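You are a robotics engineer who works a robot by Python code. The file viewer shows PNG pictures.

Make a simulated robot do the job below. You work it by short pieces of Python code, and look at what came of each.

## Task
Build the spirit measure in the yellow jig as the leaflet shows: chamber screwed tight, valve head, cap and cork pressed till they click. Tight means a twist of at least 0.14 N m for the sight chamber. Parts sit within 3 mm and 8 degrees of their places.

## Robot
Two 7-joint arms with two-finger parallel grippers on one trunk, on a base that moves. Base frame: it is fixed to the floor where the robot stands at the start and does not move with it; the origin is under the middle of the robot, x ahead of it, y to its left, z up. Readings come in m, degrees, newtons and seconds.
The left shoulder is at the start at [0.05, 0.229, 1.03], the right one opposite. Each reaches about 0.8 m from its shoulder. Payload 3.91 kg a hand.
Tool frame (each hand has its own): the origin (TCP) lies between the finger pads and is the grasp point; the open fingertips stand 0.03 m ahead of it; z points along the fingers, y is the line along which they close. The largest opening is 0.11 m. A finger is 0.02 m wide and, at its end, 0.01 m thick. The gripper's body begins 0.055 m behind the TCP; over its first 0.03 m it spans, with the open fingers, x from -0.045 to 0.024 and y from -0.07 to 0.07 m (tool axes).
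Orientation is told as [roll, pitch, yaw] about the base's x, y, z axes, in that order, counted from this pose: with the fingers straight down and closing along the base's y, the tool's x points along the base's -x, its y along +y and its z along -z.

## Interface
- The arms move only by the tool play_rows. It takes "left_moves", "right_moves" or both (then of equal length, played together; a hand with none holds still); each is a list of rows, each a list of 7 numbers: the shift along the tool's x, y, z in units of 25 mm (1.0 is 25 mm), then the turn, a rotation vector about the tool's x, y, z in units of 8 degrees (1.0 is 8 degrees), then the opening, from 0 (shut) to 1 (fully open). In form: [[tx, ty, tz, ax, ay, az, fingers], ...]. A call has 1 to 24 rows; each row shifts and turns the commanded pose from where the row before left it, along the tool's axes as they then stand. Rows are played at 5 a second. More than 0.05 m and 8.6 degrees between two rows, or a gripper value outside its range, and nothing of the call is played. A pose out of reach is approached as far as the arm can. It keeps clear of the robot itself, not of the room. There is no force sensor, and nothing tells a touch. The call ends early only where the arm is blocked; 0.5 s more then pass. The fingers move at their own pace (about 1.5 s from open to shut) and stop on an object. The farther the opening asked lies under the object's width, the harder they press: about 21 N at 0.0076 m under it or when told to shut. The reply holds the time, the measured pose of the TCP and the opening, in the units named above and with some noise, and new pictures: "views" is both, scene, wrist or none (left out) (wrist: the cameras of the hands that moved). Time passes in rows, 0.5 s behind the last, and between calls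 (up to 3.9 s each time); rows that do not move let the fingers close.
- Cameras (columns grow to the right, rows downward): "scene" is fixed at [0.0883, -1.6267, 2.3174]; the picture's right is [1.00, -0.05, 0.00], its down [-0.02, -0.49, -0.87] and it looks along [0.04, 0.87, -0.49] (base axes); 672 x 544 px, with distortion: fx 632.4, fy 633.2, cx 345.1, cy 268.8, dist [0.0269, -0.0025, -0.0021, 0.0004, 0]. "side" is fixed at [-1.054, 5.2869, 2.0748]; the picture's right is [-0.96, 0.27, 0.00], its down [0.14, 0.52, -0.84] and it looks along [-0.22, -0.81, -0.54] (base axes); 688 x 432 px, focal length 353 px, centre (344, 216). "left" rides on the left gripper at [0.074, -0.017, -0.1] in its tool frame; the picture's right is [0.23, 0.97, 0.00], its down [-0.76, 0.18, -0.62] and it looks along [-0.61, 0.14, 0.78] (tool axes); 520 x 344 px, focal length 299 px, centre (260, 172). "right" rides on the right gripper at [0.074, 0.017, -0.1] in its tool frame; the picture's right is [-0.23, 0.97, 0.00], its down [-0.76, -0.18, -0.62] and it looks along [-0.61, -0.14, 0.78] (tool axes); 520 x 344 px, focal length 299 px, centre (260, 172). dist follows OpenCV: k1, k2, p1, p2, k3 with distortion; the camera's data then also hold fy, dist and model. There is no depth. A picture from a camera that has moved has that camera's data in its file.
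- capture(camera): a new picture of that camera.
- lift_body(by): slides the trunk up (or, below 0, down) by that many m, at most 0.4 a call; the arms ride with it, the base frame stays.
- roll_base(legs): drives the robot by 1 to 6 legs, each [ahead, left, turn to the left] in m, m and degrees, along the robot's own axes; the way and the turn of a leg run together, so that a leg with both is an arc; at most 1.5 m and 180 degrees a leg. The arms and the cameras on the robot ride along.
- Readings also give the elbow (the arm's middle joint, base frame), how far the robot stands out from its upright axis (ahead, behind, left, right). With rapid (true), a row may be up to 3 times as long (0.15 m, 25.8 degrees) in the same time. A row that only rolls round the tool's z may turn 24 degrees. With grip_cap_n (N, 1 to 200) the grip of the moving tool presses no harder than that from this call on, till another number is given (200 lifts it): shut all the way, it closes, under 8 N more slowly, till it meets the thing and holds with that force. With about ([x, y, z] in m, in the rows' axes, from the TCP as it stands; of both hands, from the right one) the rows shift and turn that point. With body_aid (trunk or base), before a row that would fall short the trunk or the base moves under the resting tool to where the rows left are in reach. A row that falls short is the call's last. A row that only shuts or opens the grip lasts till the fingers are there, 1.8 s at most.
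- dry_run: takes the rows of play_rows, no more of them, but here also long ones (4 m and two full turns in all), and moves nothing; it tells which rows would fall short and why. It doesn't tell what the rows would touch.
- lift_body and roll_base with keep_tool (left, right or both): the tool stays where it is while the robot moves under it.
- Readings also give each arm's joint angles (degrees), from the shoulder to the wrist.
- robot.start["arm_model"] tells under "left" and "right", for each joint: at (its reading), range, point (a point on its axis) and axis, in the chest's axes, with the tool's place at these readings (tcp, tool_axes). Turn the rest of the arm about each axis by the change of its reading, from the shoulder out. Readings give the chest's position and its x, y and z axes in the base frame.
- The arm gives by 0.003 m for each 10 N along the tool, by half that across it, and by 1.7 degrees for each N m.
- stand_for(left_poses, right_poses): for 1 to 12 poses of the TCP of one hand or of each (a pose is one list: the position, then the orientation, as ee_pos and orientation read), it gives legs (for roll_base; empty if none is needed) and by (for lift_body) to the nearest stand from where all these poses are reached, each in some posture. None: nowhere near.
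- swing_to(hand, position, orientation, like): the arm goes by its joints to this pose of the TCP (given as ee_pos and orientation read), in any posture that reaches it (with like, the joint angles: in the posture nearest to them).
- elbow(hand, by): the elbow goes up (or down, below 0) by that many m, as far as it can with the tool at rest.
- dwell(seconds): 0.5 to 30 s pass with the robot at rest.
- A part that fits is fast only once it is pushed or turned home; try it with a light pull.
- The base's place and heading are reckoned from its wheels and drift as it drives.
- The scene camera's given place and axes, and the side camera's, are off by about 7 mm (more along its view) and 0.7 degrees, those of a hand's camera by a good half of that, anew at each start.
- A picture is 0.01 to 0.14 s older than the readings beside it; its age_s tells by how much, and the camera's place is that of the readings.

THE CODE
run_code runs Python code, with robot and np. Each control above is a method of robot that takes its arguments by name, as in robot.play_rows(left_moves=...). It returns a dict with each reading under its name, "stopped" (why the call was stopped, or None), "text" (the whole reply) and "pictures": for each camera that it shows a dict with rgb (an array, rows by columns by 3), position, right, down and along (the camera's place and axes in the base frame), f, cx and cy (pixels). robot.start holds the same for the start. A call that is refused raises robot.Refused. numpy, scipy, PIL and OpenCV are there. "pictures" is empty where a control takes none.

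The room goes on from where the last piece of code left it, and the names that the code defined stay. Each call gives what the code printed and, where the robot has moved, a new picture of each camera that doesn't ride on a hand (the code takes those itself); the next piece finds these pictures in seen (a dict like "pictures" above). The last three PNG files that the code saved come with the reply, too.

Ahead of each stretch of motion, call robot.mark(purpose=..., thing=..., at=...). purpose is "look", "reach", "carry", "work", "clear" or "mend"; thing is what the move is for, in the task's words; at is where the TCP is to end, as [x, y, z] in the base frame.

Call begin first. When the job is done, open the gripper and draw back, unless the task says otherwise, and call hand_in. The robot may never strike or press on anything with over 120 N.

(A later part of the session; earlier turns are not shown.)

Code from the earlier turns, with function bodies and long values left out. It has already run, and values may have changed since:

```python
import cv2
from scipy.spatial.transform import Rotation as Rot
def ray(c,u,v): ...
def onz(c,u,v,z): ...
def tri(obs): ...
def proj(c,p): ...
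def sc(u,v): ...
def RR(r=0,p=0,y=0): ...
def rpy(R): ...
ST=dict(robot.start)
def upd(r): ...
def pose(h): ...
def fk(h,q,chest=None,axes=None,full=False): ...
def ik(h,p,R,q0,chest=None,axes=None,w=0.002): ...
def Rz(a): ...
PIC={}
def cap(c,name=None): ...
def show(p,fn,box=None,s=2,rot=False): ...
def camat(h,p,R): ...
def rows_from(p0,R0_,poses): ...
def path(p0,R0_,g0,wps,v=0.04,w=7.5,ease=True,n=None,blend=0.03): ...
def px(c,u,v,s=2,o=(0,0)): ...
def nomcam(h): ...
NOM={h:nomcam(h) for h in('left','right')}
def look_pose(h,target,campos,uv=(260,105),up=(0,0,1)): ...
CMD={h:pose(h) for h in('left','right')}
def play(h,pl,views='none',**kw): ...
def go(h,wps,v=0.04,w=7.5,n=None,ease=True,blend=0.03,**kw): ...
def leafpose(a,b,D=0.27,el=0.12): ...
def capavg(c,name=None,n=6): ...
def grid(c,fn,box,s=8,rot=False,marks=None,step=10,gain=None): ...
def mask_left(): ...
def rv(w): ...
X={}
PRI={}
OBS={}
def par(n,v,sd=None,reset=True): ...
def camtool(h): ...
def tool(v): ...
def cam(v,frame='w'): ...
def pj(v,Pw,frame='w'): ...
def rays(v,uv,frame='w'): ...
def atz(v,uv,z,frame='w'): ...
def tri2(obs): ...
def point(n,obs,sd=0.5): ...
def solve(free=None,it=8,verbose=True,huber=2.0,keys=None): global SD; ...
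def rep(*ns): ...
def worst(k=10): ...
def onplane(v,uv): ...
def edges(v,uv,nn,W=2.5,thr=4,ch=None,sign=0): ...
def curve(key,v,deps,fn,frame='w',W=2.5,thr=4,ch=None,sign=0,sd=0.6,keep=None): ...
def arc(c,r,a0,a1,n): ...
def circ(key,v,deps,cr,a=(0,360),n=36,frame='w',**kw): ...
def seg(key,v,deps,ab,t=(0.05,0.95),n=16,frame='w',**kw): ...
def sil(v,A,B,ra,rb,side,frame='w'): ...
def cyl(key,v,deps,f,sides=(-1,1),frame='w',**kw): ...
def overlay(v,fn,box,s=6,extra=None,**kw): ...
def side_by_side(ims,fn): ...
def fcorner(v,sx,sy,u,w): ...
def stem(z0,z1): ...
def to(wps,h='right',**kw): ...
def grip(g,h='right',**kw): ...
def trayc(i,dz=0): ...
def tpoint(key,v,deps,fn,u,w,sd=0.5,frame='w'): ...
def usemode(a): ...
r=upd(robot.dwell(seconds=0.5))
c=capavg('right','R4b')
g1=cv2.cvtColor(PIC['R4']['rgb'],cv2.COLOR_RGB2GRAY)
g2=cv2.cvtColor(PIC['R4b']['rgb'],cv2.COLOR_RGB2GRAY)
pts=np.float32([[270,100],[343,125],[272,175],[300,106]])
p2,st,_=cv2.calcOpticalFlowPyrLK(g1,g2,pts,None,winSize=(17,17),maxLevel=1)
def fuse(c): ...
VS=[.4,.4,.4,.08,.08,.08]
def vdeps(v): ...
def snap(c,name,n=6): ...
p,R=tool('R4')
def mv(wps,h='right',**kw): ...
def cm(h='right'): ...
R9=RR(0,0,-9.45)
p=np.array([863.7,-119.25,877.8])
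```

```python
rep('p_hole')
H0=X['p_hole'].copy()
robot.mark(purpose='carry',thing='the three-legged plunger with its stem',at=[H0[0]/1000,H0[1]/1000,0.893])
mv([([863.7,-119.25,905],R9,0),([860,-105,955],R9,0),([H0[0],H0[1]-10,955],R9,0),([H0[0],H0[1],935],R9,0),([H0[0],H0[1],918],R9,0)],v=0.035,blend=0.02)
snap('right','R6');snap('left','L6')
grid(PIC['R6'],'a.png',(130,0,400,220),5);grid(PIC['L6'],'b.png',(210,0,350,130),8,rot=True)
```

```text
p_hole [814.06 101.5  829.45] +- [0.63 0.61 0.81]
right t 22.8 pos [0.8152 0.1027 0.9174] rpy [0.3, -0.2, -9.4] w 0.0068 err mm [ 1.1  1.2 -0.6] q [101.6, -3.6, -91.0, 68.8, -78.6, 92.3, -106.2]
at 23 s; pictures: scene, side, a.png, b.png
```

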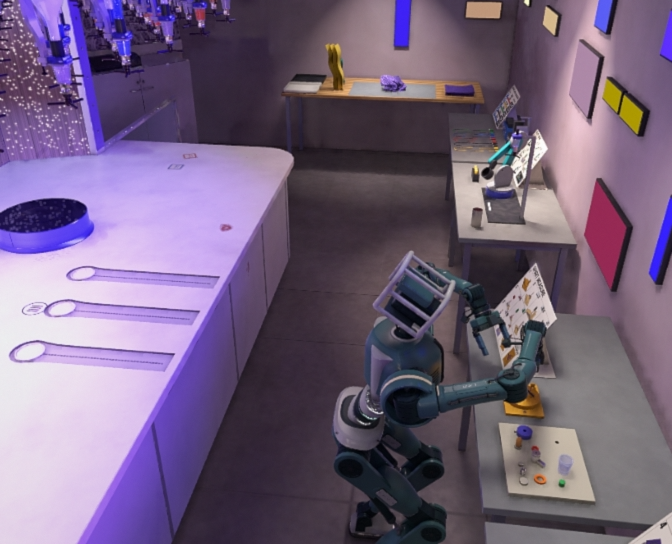

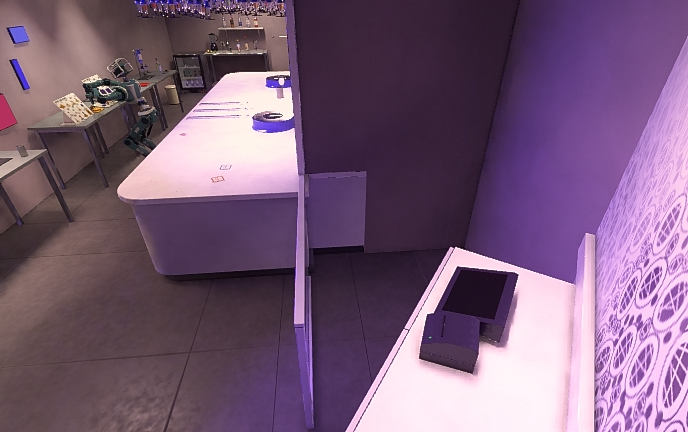

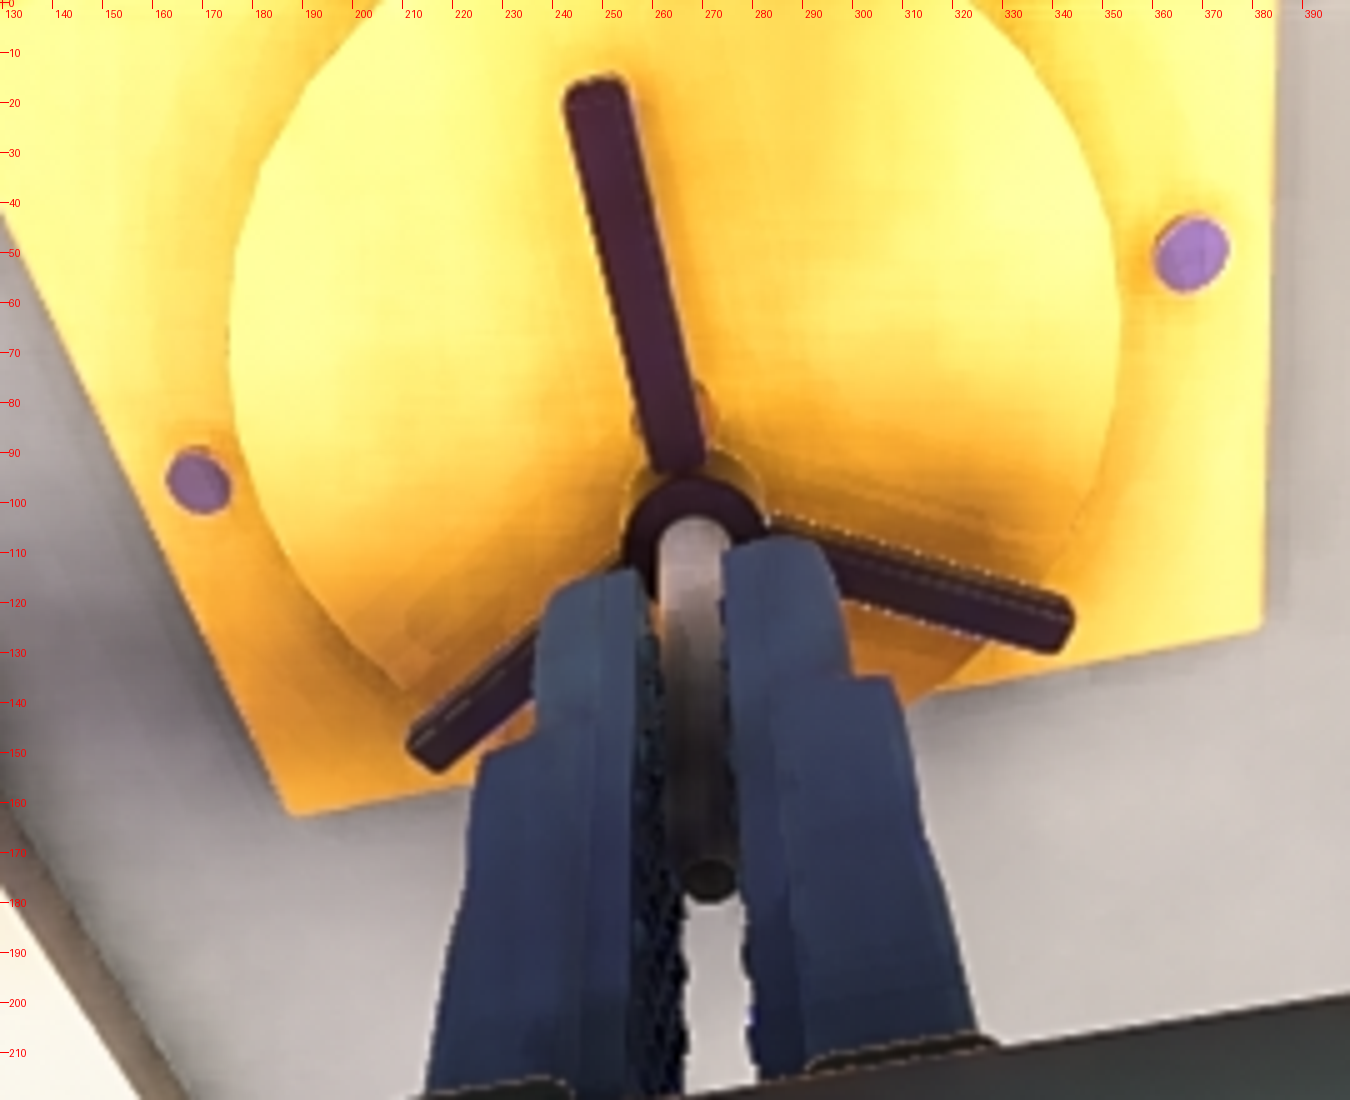

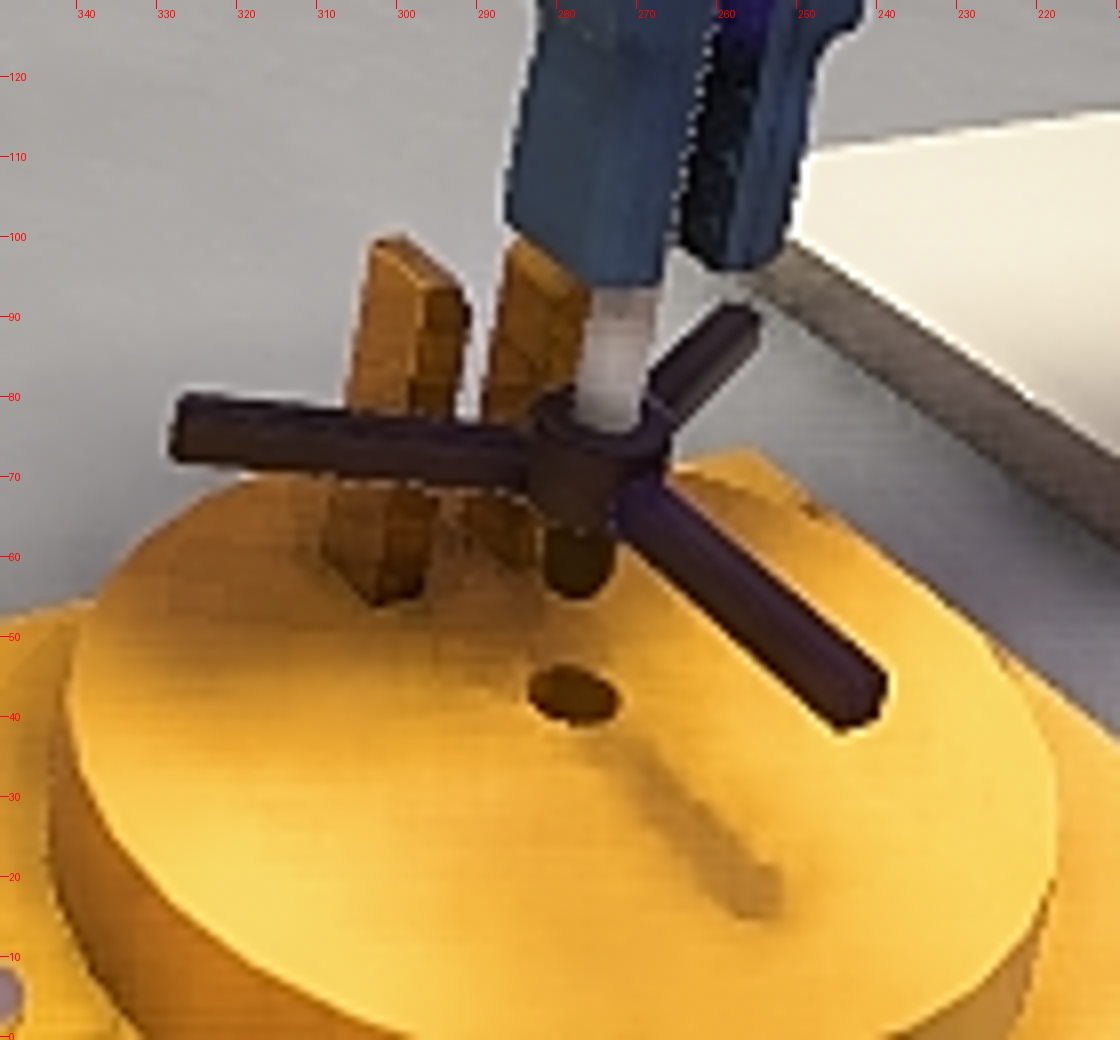

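```python
par('jig',[814,101.5,829.5,60,5.5]) # x,y,top,R,hole r
par('plate',[-9.2,65,85,812,73,814.3]) # heading, half depth, half width, top z, screw offset, screw top
def jv(dx,dy,z):
    a=np.radians(X['plate'][0]);return np.array([X['jig'][0]+dx*np.cos(a)-dy*np.sin(a),X['jig'][1]+dx*np.sin(a)+dy*np.cos(a),z])
def pc(sx,sy): return jv(sx*X['plate'][1],sy*X['plate'][2],X['plate'][3])
def screw(s): return jv(0,s*X['plate'][4],X['plate'][5])
for k in[k for k in OBS if k[0] in('p_hole','p_jfr','p_jfl','p_sl','p_sr')]: OBS.pop(k)
J=['jig','plate']
for v,u,w in[('L2',277.5,42.8),('L1',231.3,49.7)]: tpoint('hole',v,J,lambda:X['jig'][:3],u,w,.3)
for v,u,w in[('L2',255.7,73.8),('L1',168.3,75.1),('R2',483.8,80.8),('R6',187.7,162.8)]: tpoint('jfr',v,J,lambda:pc(1,-1),u,w,.7)
for v,u,w in[('L2',389.2,43.0),('L1',277.7,100.5),('R6',382.2,125)]: tpoint('jfl',v,J,lambda:pc(1,1),u,w,.7)
tpoint('jnr','L2',J,lambda:pc(-1,-1),176.3,10.3,.7);tpoint('jnl','L1',J,lambda:pc(-1,1),304.7,12.1,.7)
for v,u,w in[('L2',352.5,5.5),('L1',281.9,59.3),('R6',368,50.5)]: tpoint('sl',v,J,lambda:screw(1),u,w,.5)
for v,u,w in[('L1',179.5,32.3),('R2',515.3,12.5),('R6',169.3,96)]: tpoint('sr',v,J,lambda:screw(-1),u,w,.5)
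solve();rep('jig','plate')
def disc(): return X['jig'][:4]
def hole(): return list(X['jig'][:3])+[X['jig'][4]]
def jigL(v,full=True):
    circ('discA',v,['jig'],disc,a=(15,125),n=24,W=2.5,thr=6)
    circ('discB',v,['jig'],disc,a=(195,235),n=10,W=2.5,thr=5)
    seg('pe1',v,J,lambda:(pc(-1,-1),pc(1,-1)),t=(0.03,0.35),n=12,thr=10)
    seg('pe2',v,J,lambda:(pc(1,1),pc(1,-1)),t=(0.02,0.22),n=12,thr=10)
    seg('pe3',v,J,lambda:(pc(1,1),pc(-1,1)),t=(0.03,0.5),n=12,thr=10,W=1.5)
    if full: circ('holec',v,['jig'],hole,n=24,W=2,thr=10)
def jigR(v):
    circ('discA',v,['jig'],disc,a=(55,125),n=20,W=2.5,thr=4)
    circ('discB',v,['jig'],disc,a=(215,290),n=20,W=2.5,thr=4)
    seg('pe1',v,J,lambda:(pc(-1,-1),pc(1,-1)),t=(0.3,0.95),n=14,thr=10)
    seg('pe3',v,J,lambda:(pc(1,1),pc(-1,1)),t=(0.03,0.6),n=14,thr=10)
    seg('pe2',v,J,lambda:(pc(1,1),pc(1,-1)),t=(0.02,0.22),n=10,thr=10)
    seg('pe4',v,J,lambda:(pc(1,1),pc(1,-1)),t=(0.86,0.98),n=8,thr=10)
print(atz('R6',[[353.5,62],[175.2,70]],X['jig'][2])-X['jig'][:3],atz('L2',[[217,26],[340.5,42]],X['jig'][2])-X['jig'][:3])
X['jig'][3]=np.linalg.norm(atz('R6',[[353.5,62],[175.2,70]],X['jig'][2])-X['jig'][:3],axis=1).mean()
for _ in range(2):
    jigL('L2');jigL('L6');jigR('R6')
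    solve();rep('jig','plate','he_right','he_left','v_R6','v_L2','v_L6')
worst()
overlay('R6','a.png',(130,0,400,220),5);overlay('L6','b.png',(170,0,400,130),6,rot=True)
```

```text
cost 103.1 n 756 step 0.0014
jig [813.99 101.38 829.42  60.     5.5 ] +- [   0.48    0.38    0.73 1000.   1000.  ]
plate [ -9.3   64.18  84.41 811.22  72.94 814.19] +- [0.14 0.34 0.31 0.79 0.25 0.76]
[[  9.2404  58.6486   0.    ]
 [-30.5055 -51.1835   0.    ]] [[-50.2848 -31.8786   0.    ]
 [ 30.8207  51.0728   0.    ]]
cost 121.0 n 1017 step 0.0004
jig [814.04 101.52 829.21  59.61   5.68] +- [0.43 0.34 0.59 0.15 0.15]
plate [ -9.31  64.58  84.66 810.85  72.99 814.12] +- [0.11 0.24 0.21 0.62 0.23 0.69]
he_right [ 4.97 -3.79 -7.34  0.06  0.14 -0.17] +- [0.45 0.3  0.73 0.08 0.12 0.09]
he_left [-4.37 -1.48  2.33  0.08  0.05  0.18] +- [0.4  0.32 0.7  0.08 0.08 0.07]
v_R6 [ 0.21  0.18  0.28  0.   -0.01  0.01] +- [0.3  0.3  0.33 0.07 0.08 0.07]
v_L2 [-0.27 -0.06 -0.23 -0.01  0.04  0.02] +- [0.32 0.32 0.32 0.06 0.06 0.06]
v_L6 [-0.19 -0.26 -0.15 -0.01  0.04 -0.03] +- [0.32 0.32 0.32 0.07 0.07 0.07]
cost 121.4 n 1018 step 0.0004
jig [814.04 101.52 829.2   59.62   5.69] +- [0.43 0.34 0.59 0.15 0.15]
plate [ -9.31  64.57  84.66 810.87  72.99 814.13] +- [0.11 0.24 0.21 0.62 0.23 0.69]
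he_right [ 4.98 -3.79 -7.35  0.06  0.14 -0.17] +- [0.45 0.3  0.73 0.08 0.12 0.09]
he_left [-4.36 -1.49  2.32  0.08  0.05  0.18] +- [0.4  0.32 0.7  0.08 0.08 0.07]
v_R6 [ 0.21  0.18  0.29  0.   -0.01  0.01] +- [0.3  0.3  0.33 0.07 0.08 0.07]
v_L2 [-0.26 -0.07 -0.24 -0.01  0.04  0.01] +- [0.32 0.32 0.32 0.06 0.06 0.06]
v_L6 [-0.2  -0.25 -0.15 -0.01  0.05 -0.03] +- [0.32 0.32 0.32 0.07 0.07 0.07]
[(1.0, ('stem1', 'L1')), (0.9, ('tc0', 'L2')), (0.8, ('fc', 'R2', -1, 1)), (0.8, ('fc', 'L2', -1, 1)), (0.8, ('sl', 'L2')), (0.7, ('te01', 'R3')), (0.7, ('fc', 'R3', 1, 1)), (0.7, ('jnr', 'L2')), (0.7, ('sl', 'L1')), (0.7, ('stem1', 'R3'))]
at 23 s; pictures: a.png, b.png
```

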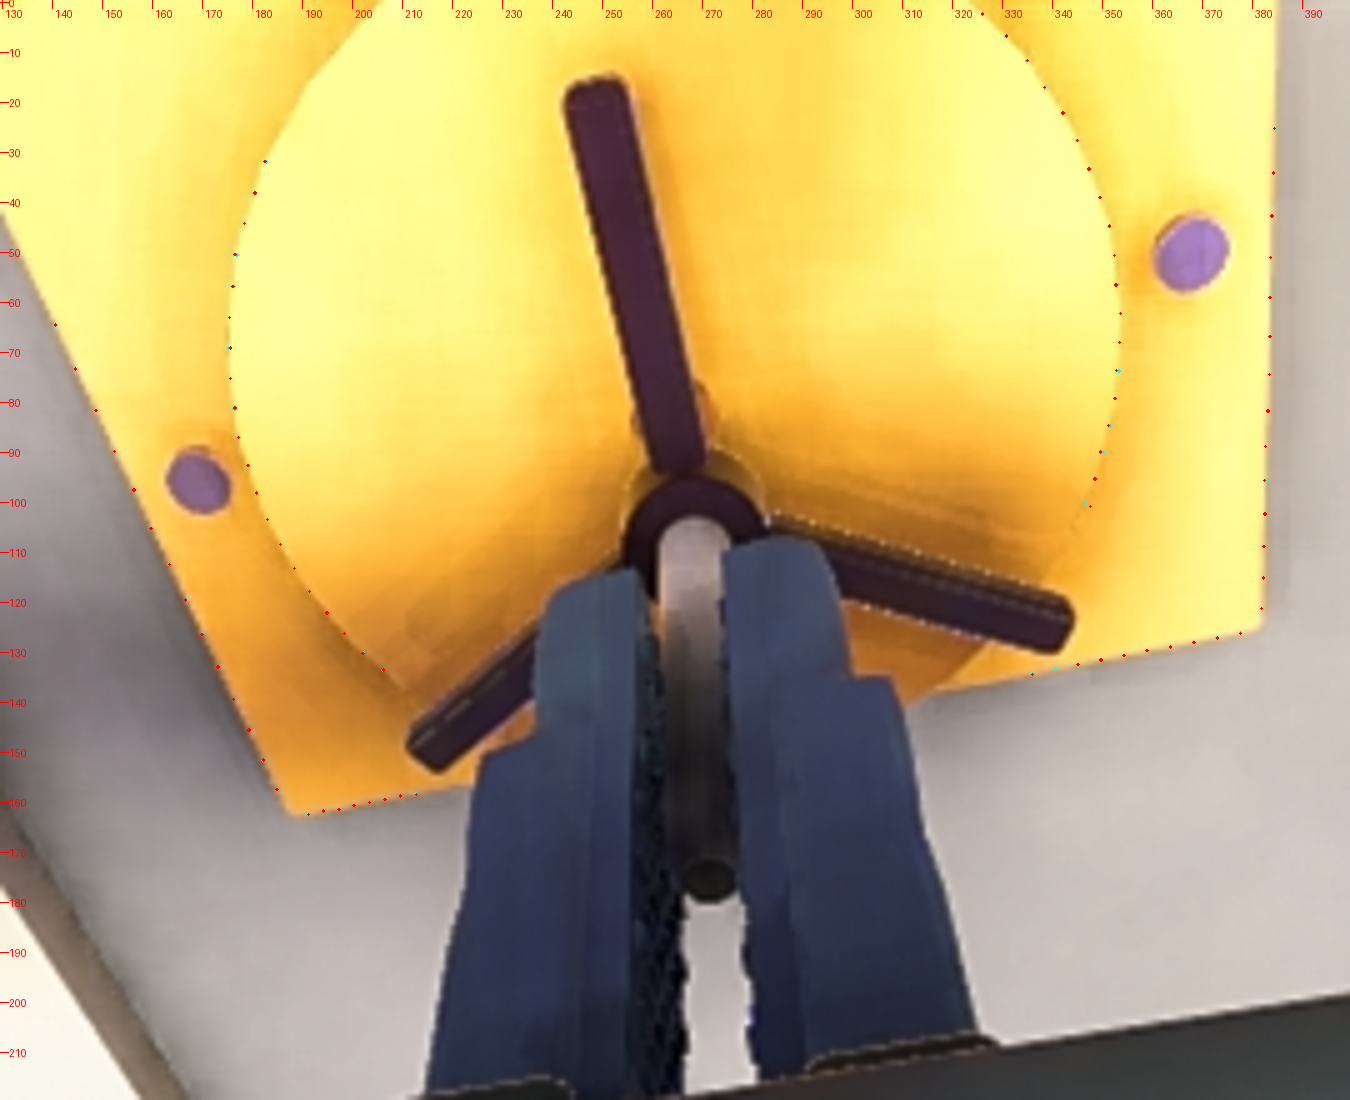

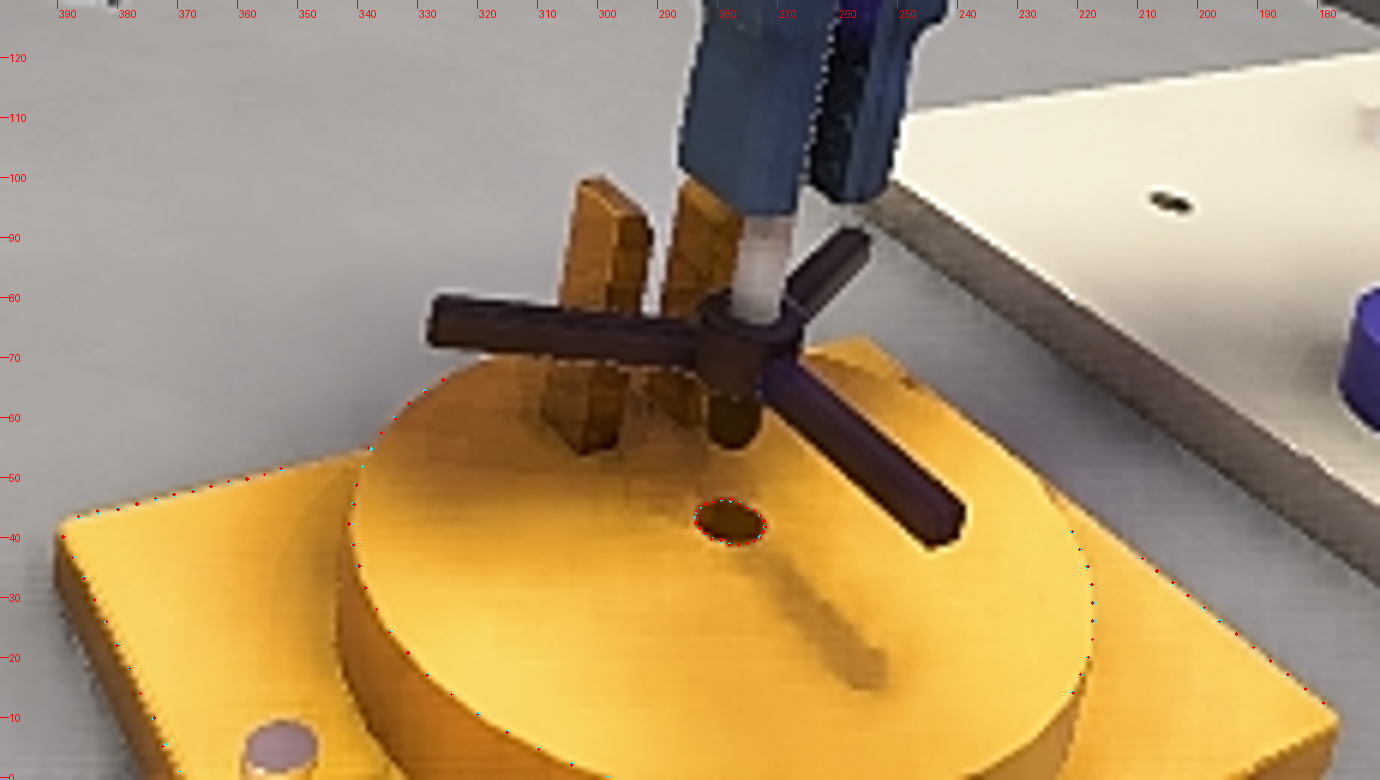

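```python
p,R=tool('R6');print(p,rpy(R))
par('sp6',[p[0],p[1],p[2]-51.7,4.3]) # x,y,hub top, nozzle r
s6=lambda z0,z1,r:([X['sp6'][0],X['sp6'][1],X['sp6'][2]+z0],[X['sp6'][0],X['sp6'][1],X['sp6'][2]+z1],r,r)
for _ in range(2):
    circ('stembase','R6',['sp6'],lambda:(*X['sp6'][:3],4),a=(110,240),n=12,W=3)
    circ('stembase','L6',['sp6'],lambda:(*X['sp6'][:3],4),a=(80,180),n=8,W=2)
    cyl('stem','L6',['sp6'],lambda:s6(5,16,4),W=2,n=8)
    cyl('noz','L6',['sp6'],lambda:s6(-19,-15,X['sp6'][3]),W=2,n=5)
    solve();rep('sp6','jig')
p,R=tool('R6');print('in tool',R.T@(X['sp6'][:3]-p),'offset',X['jig'][:2]-X['sp6'][:2])
ex=np.vstack([pj('L6',arc([*X['sp6'][:2],X['sp6'][2]-dz],r,0,360,24)[0]) for dz,r in((11,8),(23,4))])
side_by_side([overlay('R6',None,(240,65,295,125),12,extra=pj('R6',arc(X['jig'][:3],X['jig'][4],0,360,24)[0])),overlay('L6',None,(255,35,300,100),12,extra=ex,rot=True)],'a.png')
# leg heading
a,b=atz('R6',[[248.8,18.5],[265,90]],X['sp6'][2]-4);print(np.degrees(np.arctan2(*(a-b)[1::-1])),np.degrees(np.arctan2(*(a-X['sp6'][:3])[1::-1])))
```

```text
[815.3952 102.5137 918.5294] [ 0.2622 -0.1697 -9.4105]
cost 135.5 n 1062 step 0.0005
sp6 [816.16 102.64 865.83   4.35] +- [0.44 0.37 0.65 0.2 ]
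jig [814.   101.51 829.2   59.61   5.69] +- [0.43 0.34 0.59 0.15 0.15]
cost 131.5 n 1063 step 0.0005
sp6 [816.16 102.63 865.73   4.32] +- [0.44 0.37 0.65 0.19]
jig [814.01 101.52 829.21  59.61   5.69] +- [0.43 0.34 0.59 0.15 0.15]
in tool [-0.5333 -0.0197 52.8006] offset [-2.1452 -1.1111]
170.38347533270877 170.08537292241834
at 23 s; pictures: a.png
```

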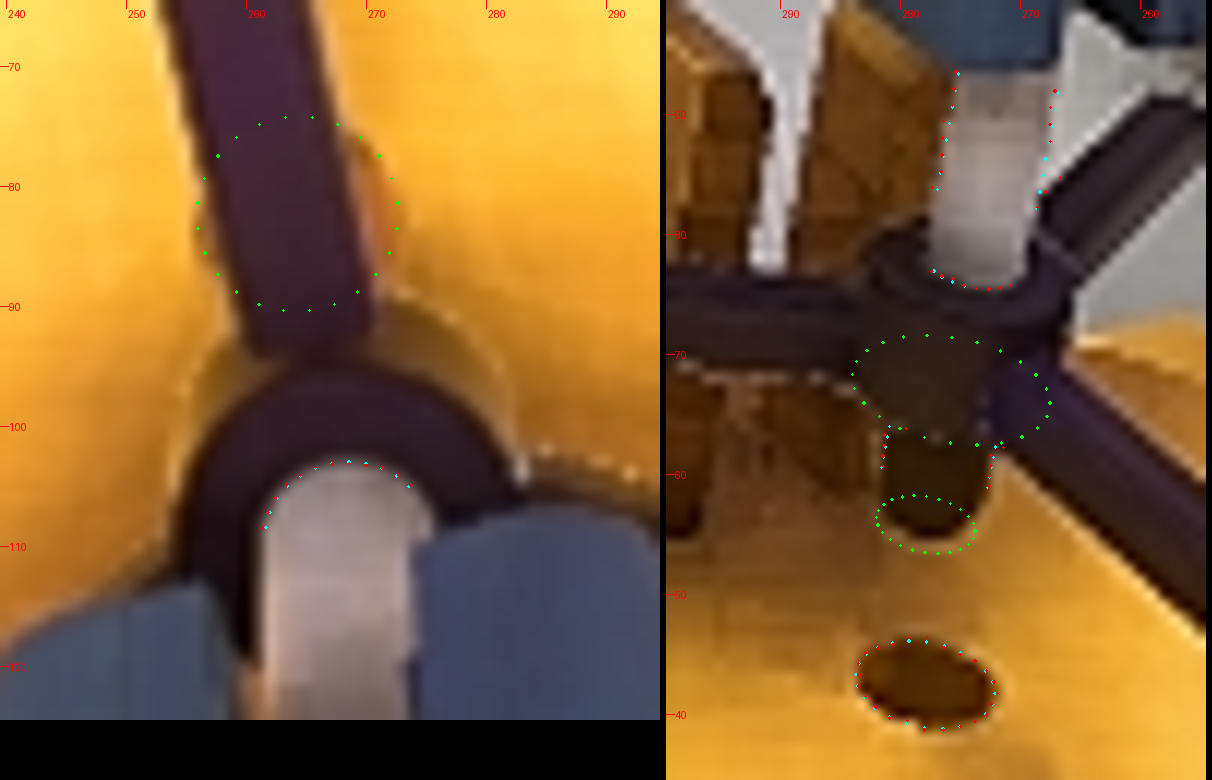

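```python
c=cm().copy();d=np.array([-2.15,-1.11,0])
play('right',[((c+d*k+[0,0,z])/1000,R9,0) for k,z in[(.8,-3),(1,-7),(1,-13),(1,-20),(1,-25),(1,-26.4)]])
snap('right','R7');snap('left','L7')
side_by_side([grid(PIC['R7'],None,(200,10,350,180),4),grid(PIC['L7'],None,(220,0,340,120),6,rot=True)],'a.png')
```

```text
right t 24.4 pos [0.8131 0.1018 0.8913] rpy [0.3, -0.2, -9.4] w 0.0068 err mm [ 1.2  1.4 -0.3] q [99.3, -2.7, -92.6, 71.1, -80.3, 89.8, -105.1]
at 24 s; pictures: scene, side, a.png
```

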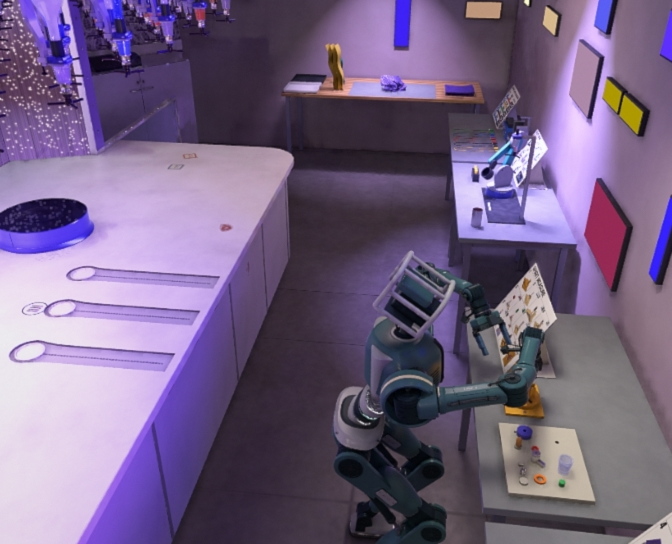

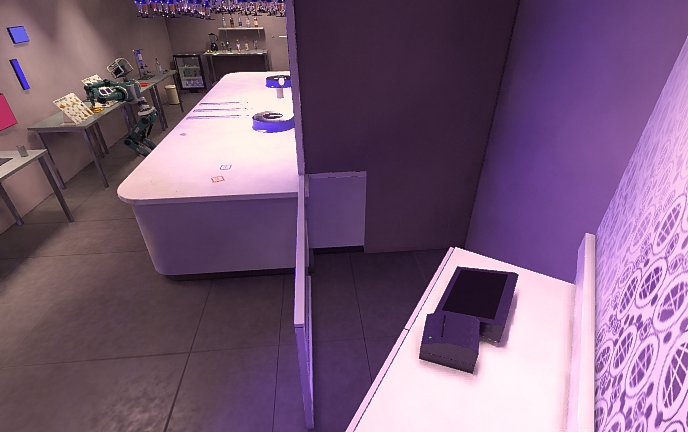

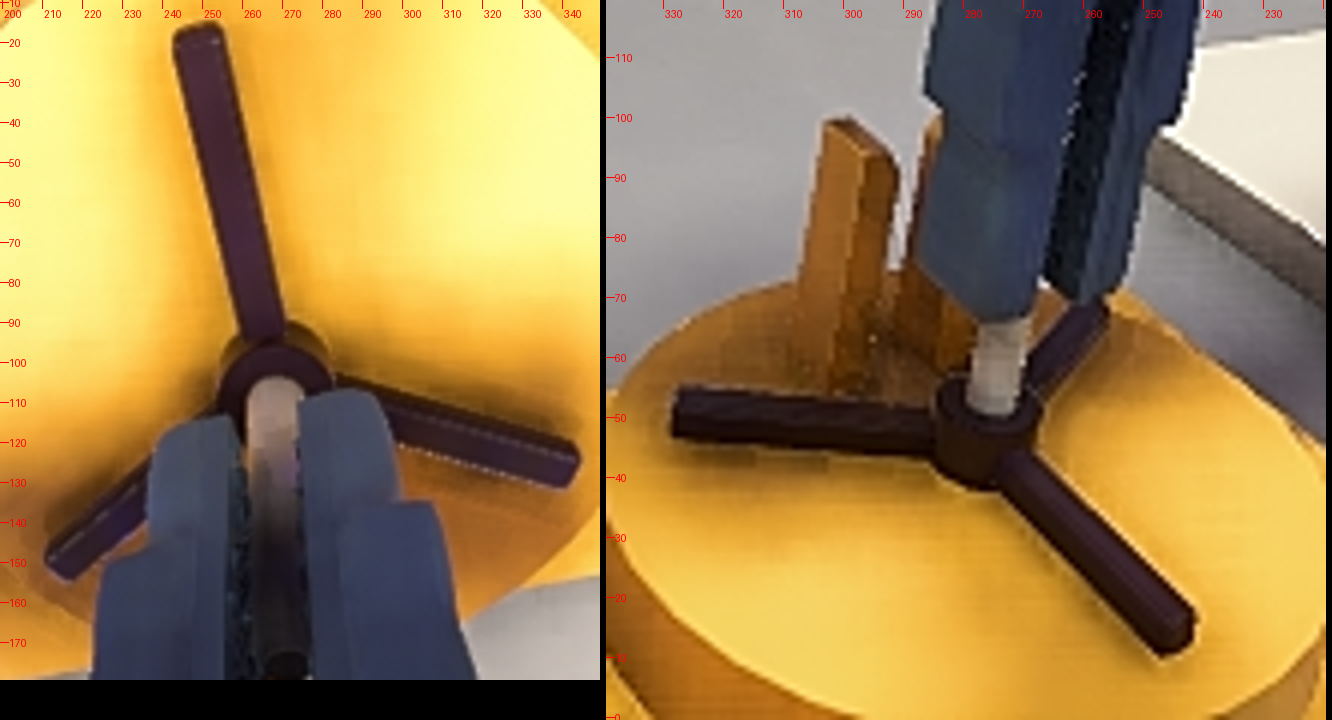

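```python
zt=X['tray'][2];print(zt)
rep('p_red','p_body','p_or','p_green','p_cap','p_cork','p_ch','p_tip')
side_by_side([grid(PIC['R2'],None,(145,10,250,65),7),grid(PIC['L2'],None,(45,45,125,100),7,rot=True)],'a.png')
grid(PIC['R1b'],'b.png',(220,20,330,100),10)
```

```text
815.0633514451424
p_red [ 782.44 -148.24  818.19] +- [3.72 0.93 9.09]
p_body [ 767.35 -195.63  847.35] +- [1.47 0.45 3.54]
p_or [ 757.78 -274.1   817.86] +- [1.59 1.39 4.4 ]
p_green [ 818.51 -297.03  823.95] +- [2.46 1.74 4.53]
p_cap [766.19 -81.72 833.47] +- [0.56 0.47 0.92]
p_cork [ 728.62 -137.58  854.84] +- [1.98 1.02 7.14]
p_ch [ 842.24 -242.92  862.25] +- [3.   1.14 4.4 ]
p_tip [ 863.52 -118.85  887.17] +- [0.96 0.75 1.64]
at 24 s; pictures: a.png, b.png
```

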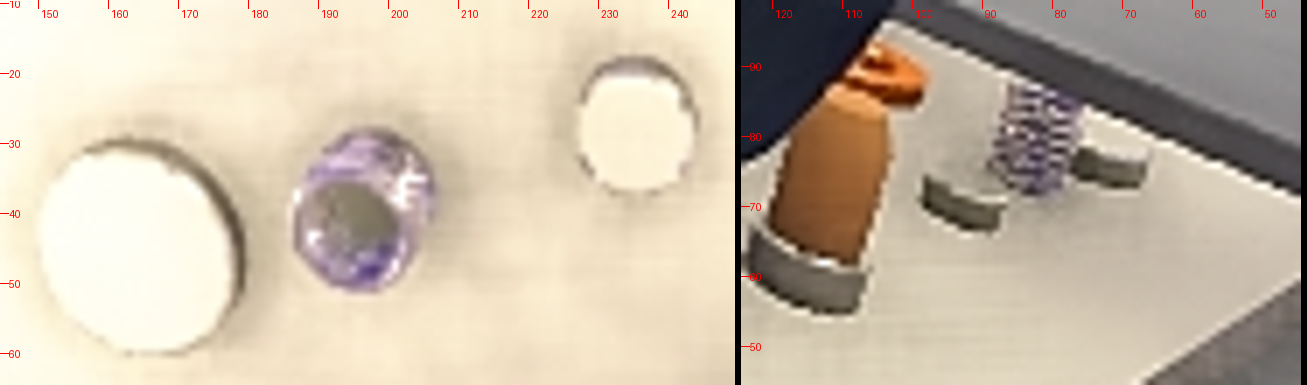

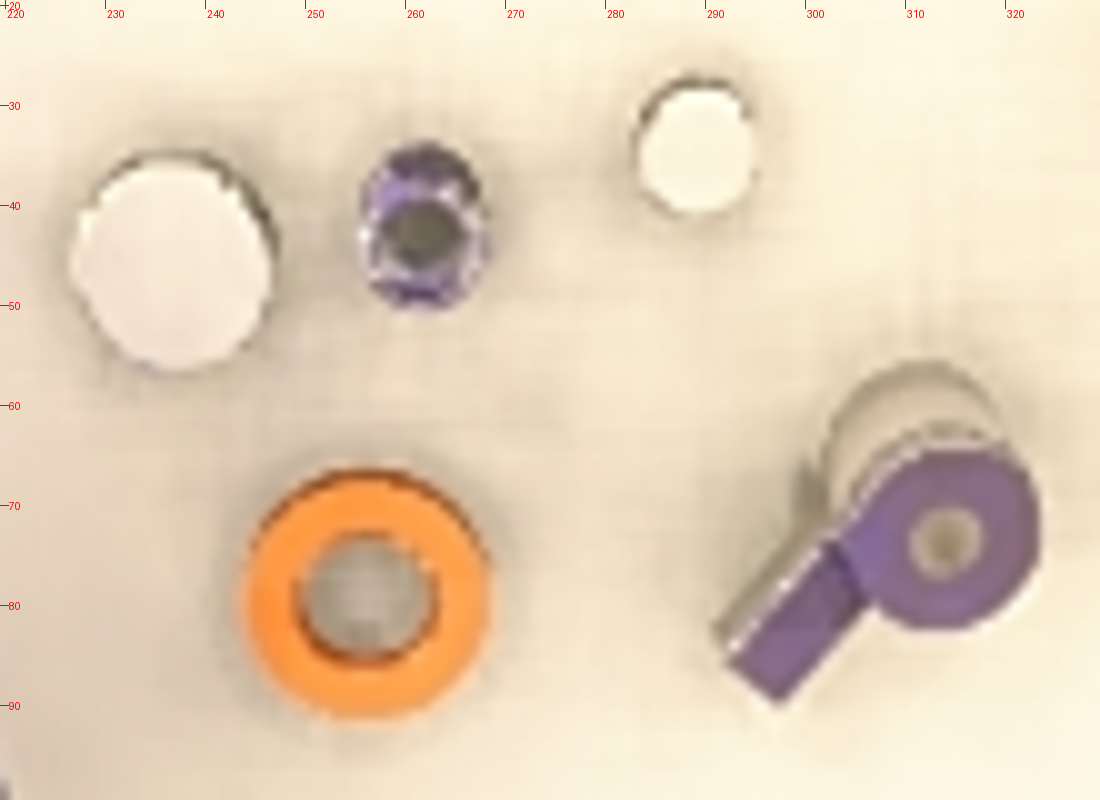

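```python
print('spring bottom',atz('R2',[198,36.5],zt),atz('R1b',[261.7,40],zt),atz('L2',[82.5,75],zt))
print('spring top',tri2([('R2',194.8,42.6),('R1b',261.5,44.2)]), [atz('R2',[194.8,42.6],z) for z in(835,840)])
print('big disc',atz('R2',[163.5,45],zt+6),'small',atz('R2',[235.5,28.5],zt+6),atz('L2',[92.5,74],zt+6))
print('dia',np.linalg.norm(np.diff(atz('R2',[[186.3,42],[203.5,43]],838),axis=0)))
```

```text
spring bottom [[ 711.3844 -248.2267  815.0634]] [[ 711.3663 -247.7494  815.0634]] [[ 711.095  -260.9039  815.0634]]
spring top [ 711.6859 -248.2214  833.6976] [array([[ 711.6811, -247.9454,  835.    ]]), array([[ 710.8309, -246.4733,  840.    ]])]
big disc [[ 704.7769 -280.6613  821.0634]] small [[ 717.3296 -211.2424  821.0634]] [[ 718.5929 -219.299   821.0634]]
dia 15.221638508744013
at 24 s; pictures: none, as the robot has not moved
```

```python
c=cm().copy()
robot.mark(purpose='clear',thing='the three-legged plunger with its stem',at=[c[0]/1000,c[1]/1000,0.945])
pl=[(c/1000,R9,0.2),(c/1000,R9,0.24)]
play('right',pl+path(c/1000,R9,0.24,[((c+[0,0,56])/1000,R9,0.24)],v=0.03,n=2))
snap('right','R8');snap('left','L8')
robot.mark(purpose='reach',thing='the spring',at=[0.7114,-0.248,0.885])
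mv([([800,50,955],R9,0.24),([715,-235,925],R9,0.24),([711.4,-248,885],R9,0.24)],v=0.045)
snap('right','R9')
side_by_side([grid(PIC['R8'],None,(160,0,380,200),3),grid(PIC['L8'],None,(220,0,340,140),5,rot=True)],'a.png')
grid(PIC['R9'],'b.png',(180,10,360,170),6)
```

```text
right t 25.9 pos [0.811  0.1019 0.9491] rpy [0.3, -0.2, -9.4] w 0.0261 err mm [-0.9  1.5  1.5] q [105.0, -3.4, -89.9, 68.5, -75.9, 94.4, -106.3]
right t 28.4 pos [ 0.7119 -0.2479  0.8855] rpy [0.1, 0.0, -9.3] w 0.0261 err mm [0.5 0.1 0.5] q [100.0, 62.6, -92.9, 114.2, -83.3, 93.6, -127.1]
at 28 s; pictures: scene, side, a.png, b.png
```

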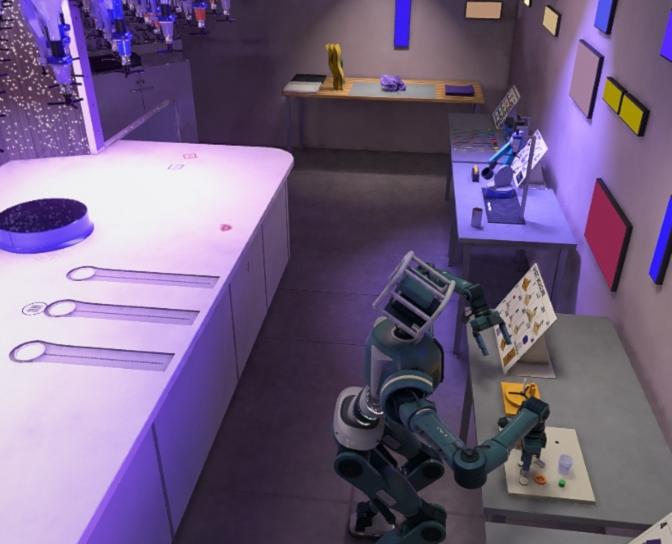

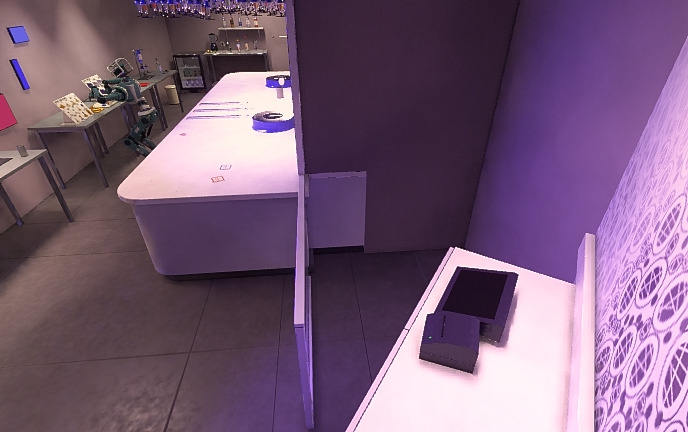

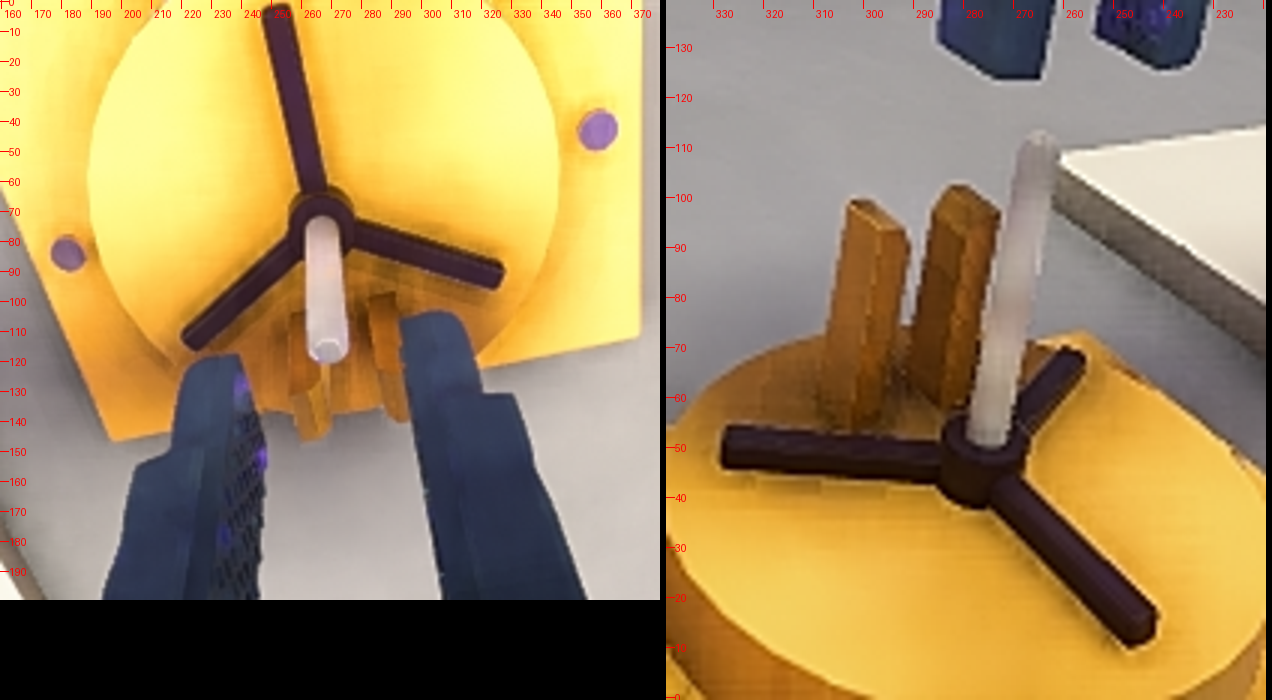

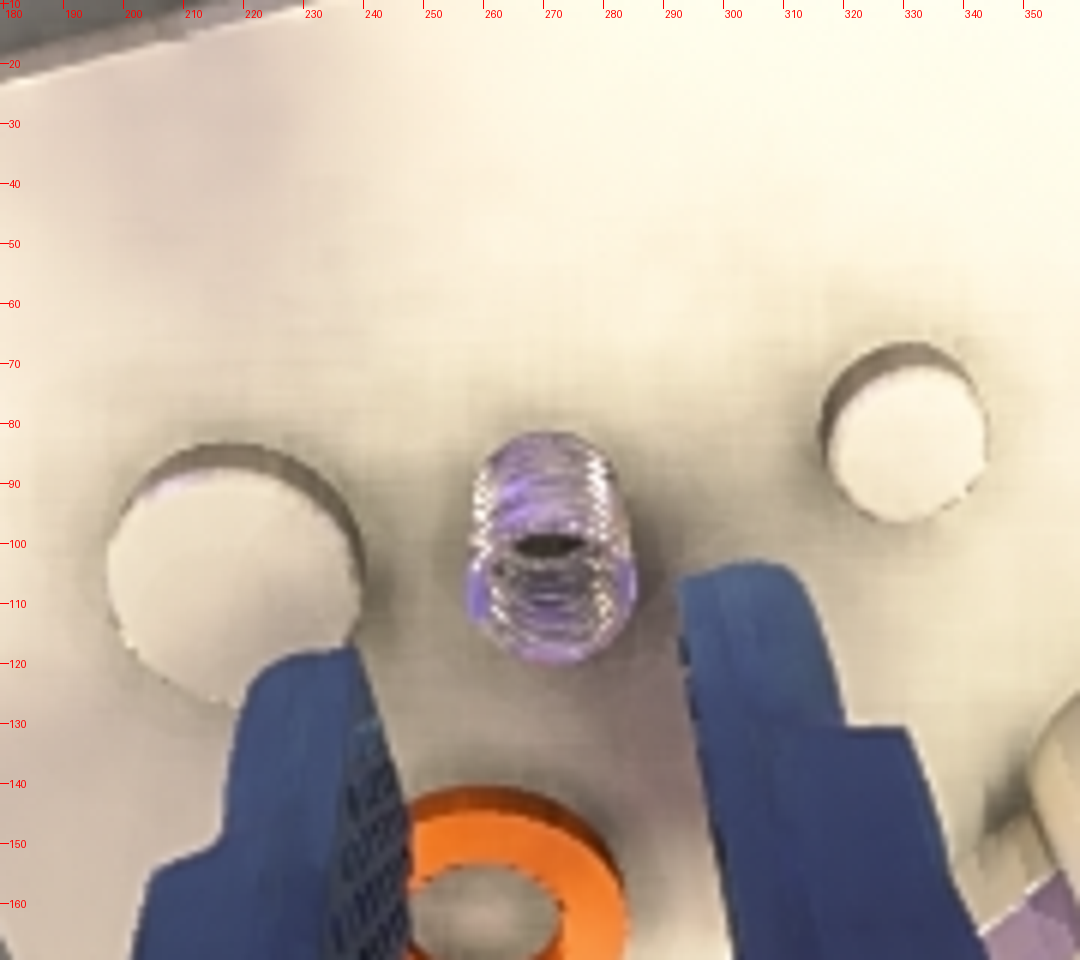

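```python
def tz(): return X['tray'][2]
def camaz(v,c):
    o,_=cam(v);return np.degrees(np.arctan2(o[1]-c[1],o[0]-c[0]))
def near(v,c,h=70): a=camaz(v,c);return (a-h,a+h)
def far(v,c,h=70): a=camaz(v,c)+180;return (a-h,a+h)
par('spr',[711.4,-248,7.6,20]);par('d1',[704.8,-280.7,12.5,6]);par('d2',[717.3,-211.2,8,6])
def upright(n,v,top='far',bot=True,sides=True,W=2.5,thr=5,hn=70,hf=80):
    f=lambda:X[n]
    if bot: circ(n+'b',v,[n,'tray'],lambda:(f()[0],f()[1],tz(),f()[2]),a=near(v,f(),hn),n=14,W=W,thr=thr)
    if top: circ(n+'t',v,[n,'tray'],lambda:(f()[0],f()[1],tz()+f()[3],f()[2]),a=far(v,f(),hf) if top=='far' else (0,360),n=14 if top=='far' else 30,W=W,thr=thr)
    if sides: cyl(n+'s',v,[n,'tray'],lambda:([f()[0],f()[1],tz()],[f()[0],f()[1],tz()+f()[3]],f()[2],f()[2]),n=8,W=W,thr=thr)
par('st',[814,101.5,839.3,901.5,2.6,0,0]) # x,y,hub top,tip z,tip r, lean at the tip
PRI['st']=(X['st'].copy(),np.array([9,9,9,9,9,.2,.2]))
def stp(z): s=X['st'];k=(z-s[2])/62;return [s[0]+k*s[5],s[1]+k*s[6],z]
for _ in range(3):
    for v in('R9','R2'):
        upright('spr',v,sides=v=='R9');upright('d2',v,sides=False,W=2)
    seg('te23','R9',['tray'],lambda:(trayc(2),trayc(3)),t=(0.05,0.2),n=16,thr=8)
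    jigR('R8');OBS.pop(('pe2','R8'),0);jigL('L8',False)
    tpoint('sl','R8',J,lambda:screw(1),160+597/3-.5,129/3-.5);tpoint('sr','R8',J,lambda:screw(-1),160+68/3-.5,253/3-.5)
    circ('stembase','R8',['st'],lambda:(*X['st'][:3],4),a=(110,240),n=12,W=2.5)
    circ('stembase','L8',['st'],lambda:(*X['st'][:3],4),a=(80,180),n=8,W=2)
    cyl('stem','R8',['st'],lambda:(stp(850),stp(895),4,4),W=2,n=14)
    cyl('stem','L8',['st'],lambda:(stp(845),stp(895),4,4),W=2,n=20)
    circ('tip','R8',['st'],lambda:(*stp(X['st'][3]),X['st'][4]),a=(110,240),n=10,W=1.5)
    circ('tip','L8',['st'],lambda:(*stp(X['st'][3]),X['st'][4]),a=far('L8',X['st'],50),n=5,W=1.5)
    solve()
rep('spr','d2','st','jig','he_right','tray','v_R9','v_R8');worst()
p,R=tool('R9');print(p,rpy(R),cm(),'spring - tool',X['spr'][:2]-p[:2])
p,R=tool('R8');print(p,rpy(R))
side_by_side([overlay('R9',None,(245,60,355,130),7),overlay('R2',None,(180,10,250,60),7)],'a.png')
side_by_side([overlay('R8',None,(245,55,290,130),11),overlay('L8',None,(255,40,290,120),11,rot=True)],'b.png')
```

```text
cost 241.9 n 1436 step 0.0012
cost 242.3 n 1448 step 0.0006
cost 246.6 n 1451 step 0.0011
spr [ 710.35 -247.1     6.65   24.23] +- [0.46 0.35 0.1  0.62]
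d2 [ 716.11 -210.72    7.06    9.87] +- [0.45 0.32 0.15 0.86]
st [814.16 100.93 839.88 901.79   2.42   0.07  -0.07] +- [0.42 0.31 0.63 0.62 0.2  0.18 0.16]
jig [813.95 101.66 829.22  59.52   5.69] +- [0.39 0.3  0.55 0.13 0.15]
he_right [ 4.77 -3.58 -7.34  0.09  0.19 -0.09] +- [0.42 0.27 0.67 0.07 0.1  0.08]
tray [943.86 -61.85 815.    -9.49 249.03 299.38] +- [0.55 0.36 0.64 0.09 0.46 0.43]
v_R9 [ 0.41 -0.69  0.24 -0.06 -0.01 -0.01] +- [0.3  0.28 0.37 0.08 0.08 0.08]
v_R8 [ 0.22 -0.14  0.24 -0.05 -0.01 -0.  ] +- [0.27 0.27 0.29 0.07 0.07 0.07]
[(1.9, ('sprs-1', 'R9')), (1.7, ('sprs1', 'R9')), (1.6, ('sprt', 'R9')), (1.3, ('sprb', 'R2')), (1.1, ('sprb', 'R9')), (1.1, ('noz-1', 'L6')), (1.1, ('d2b', 'R2')), (1.1, ('sprt', 'R2')), (1.0, ('stem1', 'L6')), (1.0, ('fc', 'R2', -1, 1))]
[ 712.3505 -249.0539  885.9432] [-0.0285 -0.0174 -9.2955] [ 711.4 -248.   885. ] spring - tool [-2.0015  1.9528]
[811.1917 101.4503 949.2789] [ 0.2568 -0.1861 -9.404 ]
at 28 s; pictures: a.png, b.png
```

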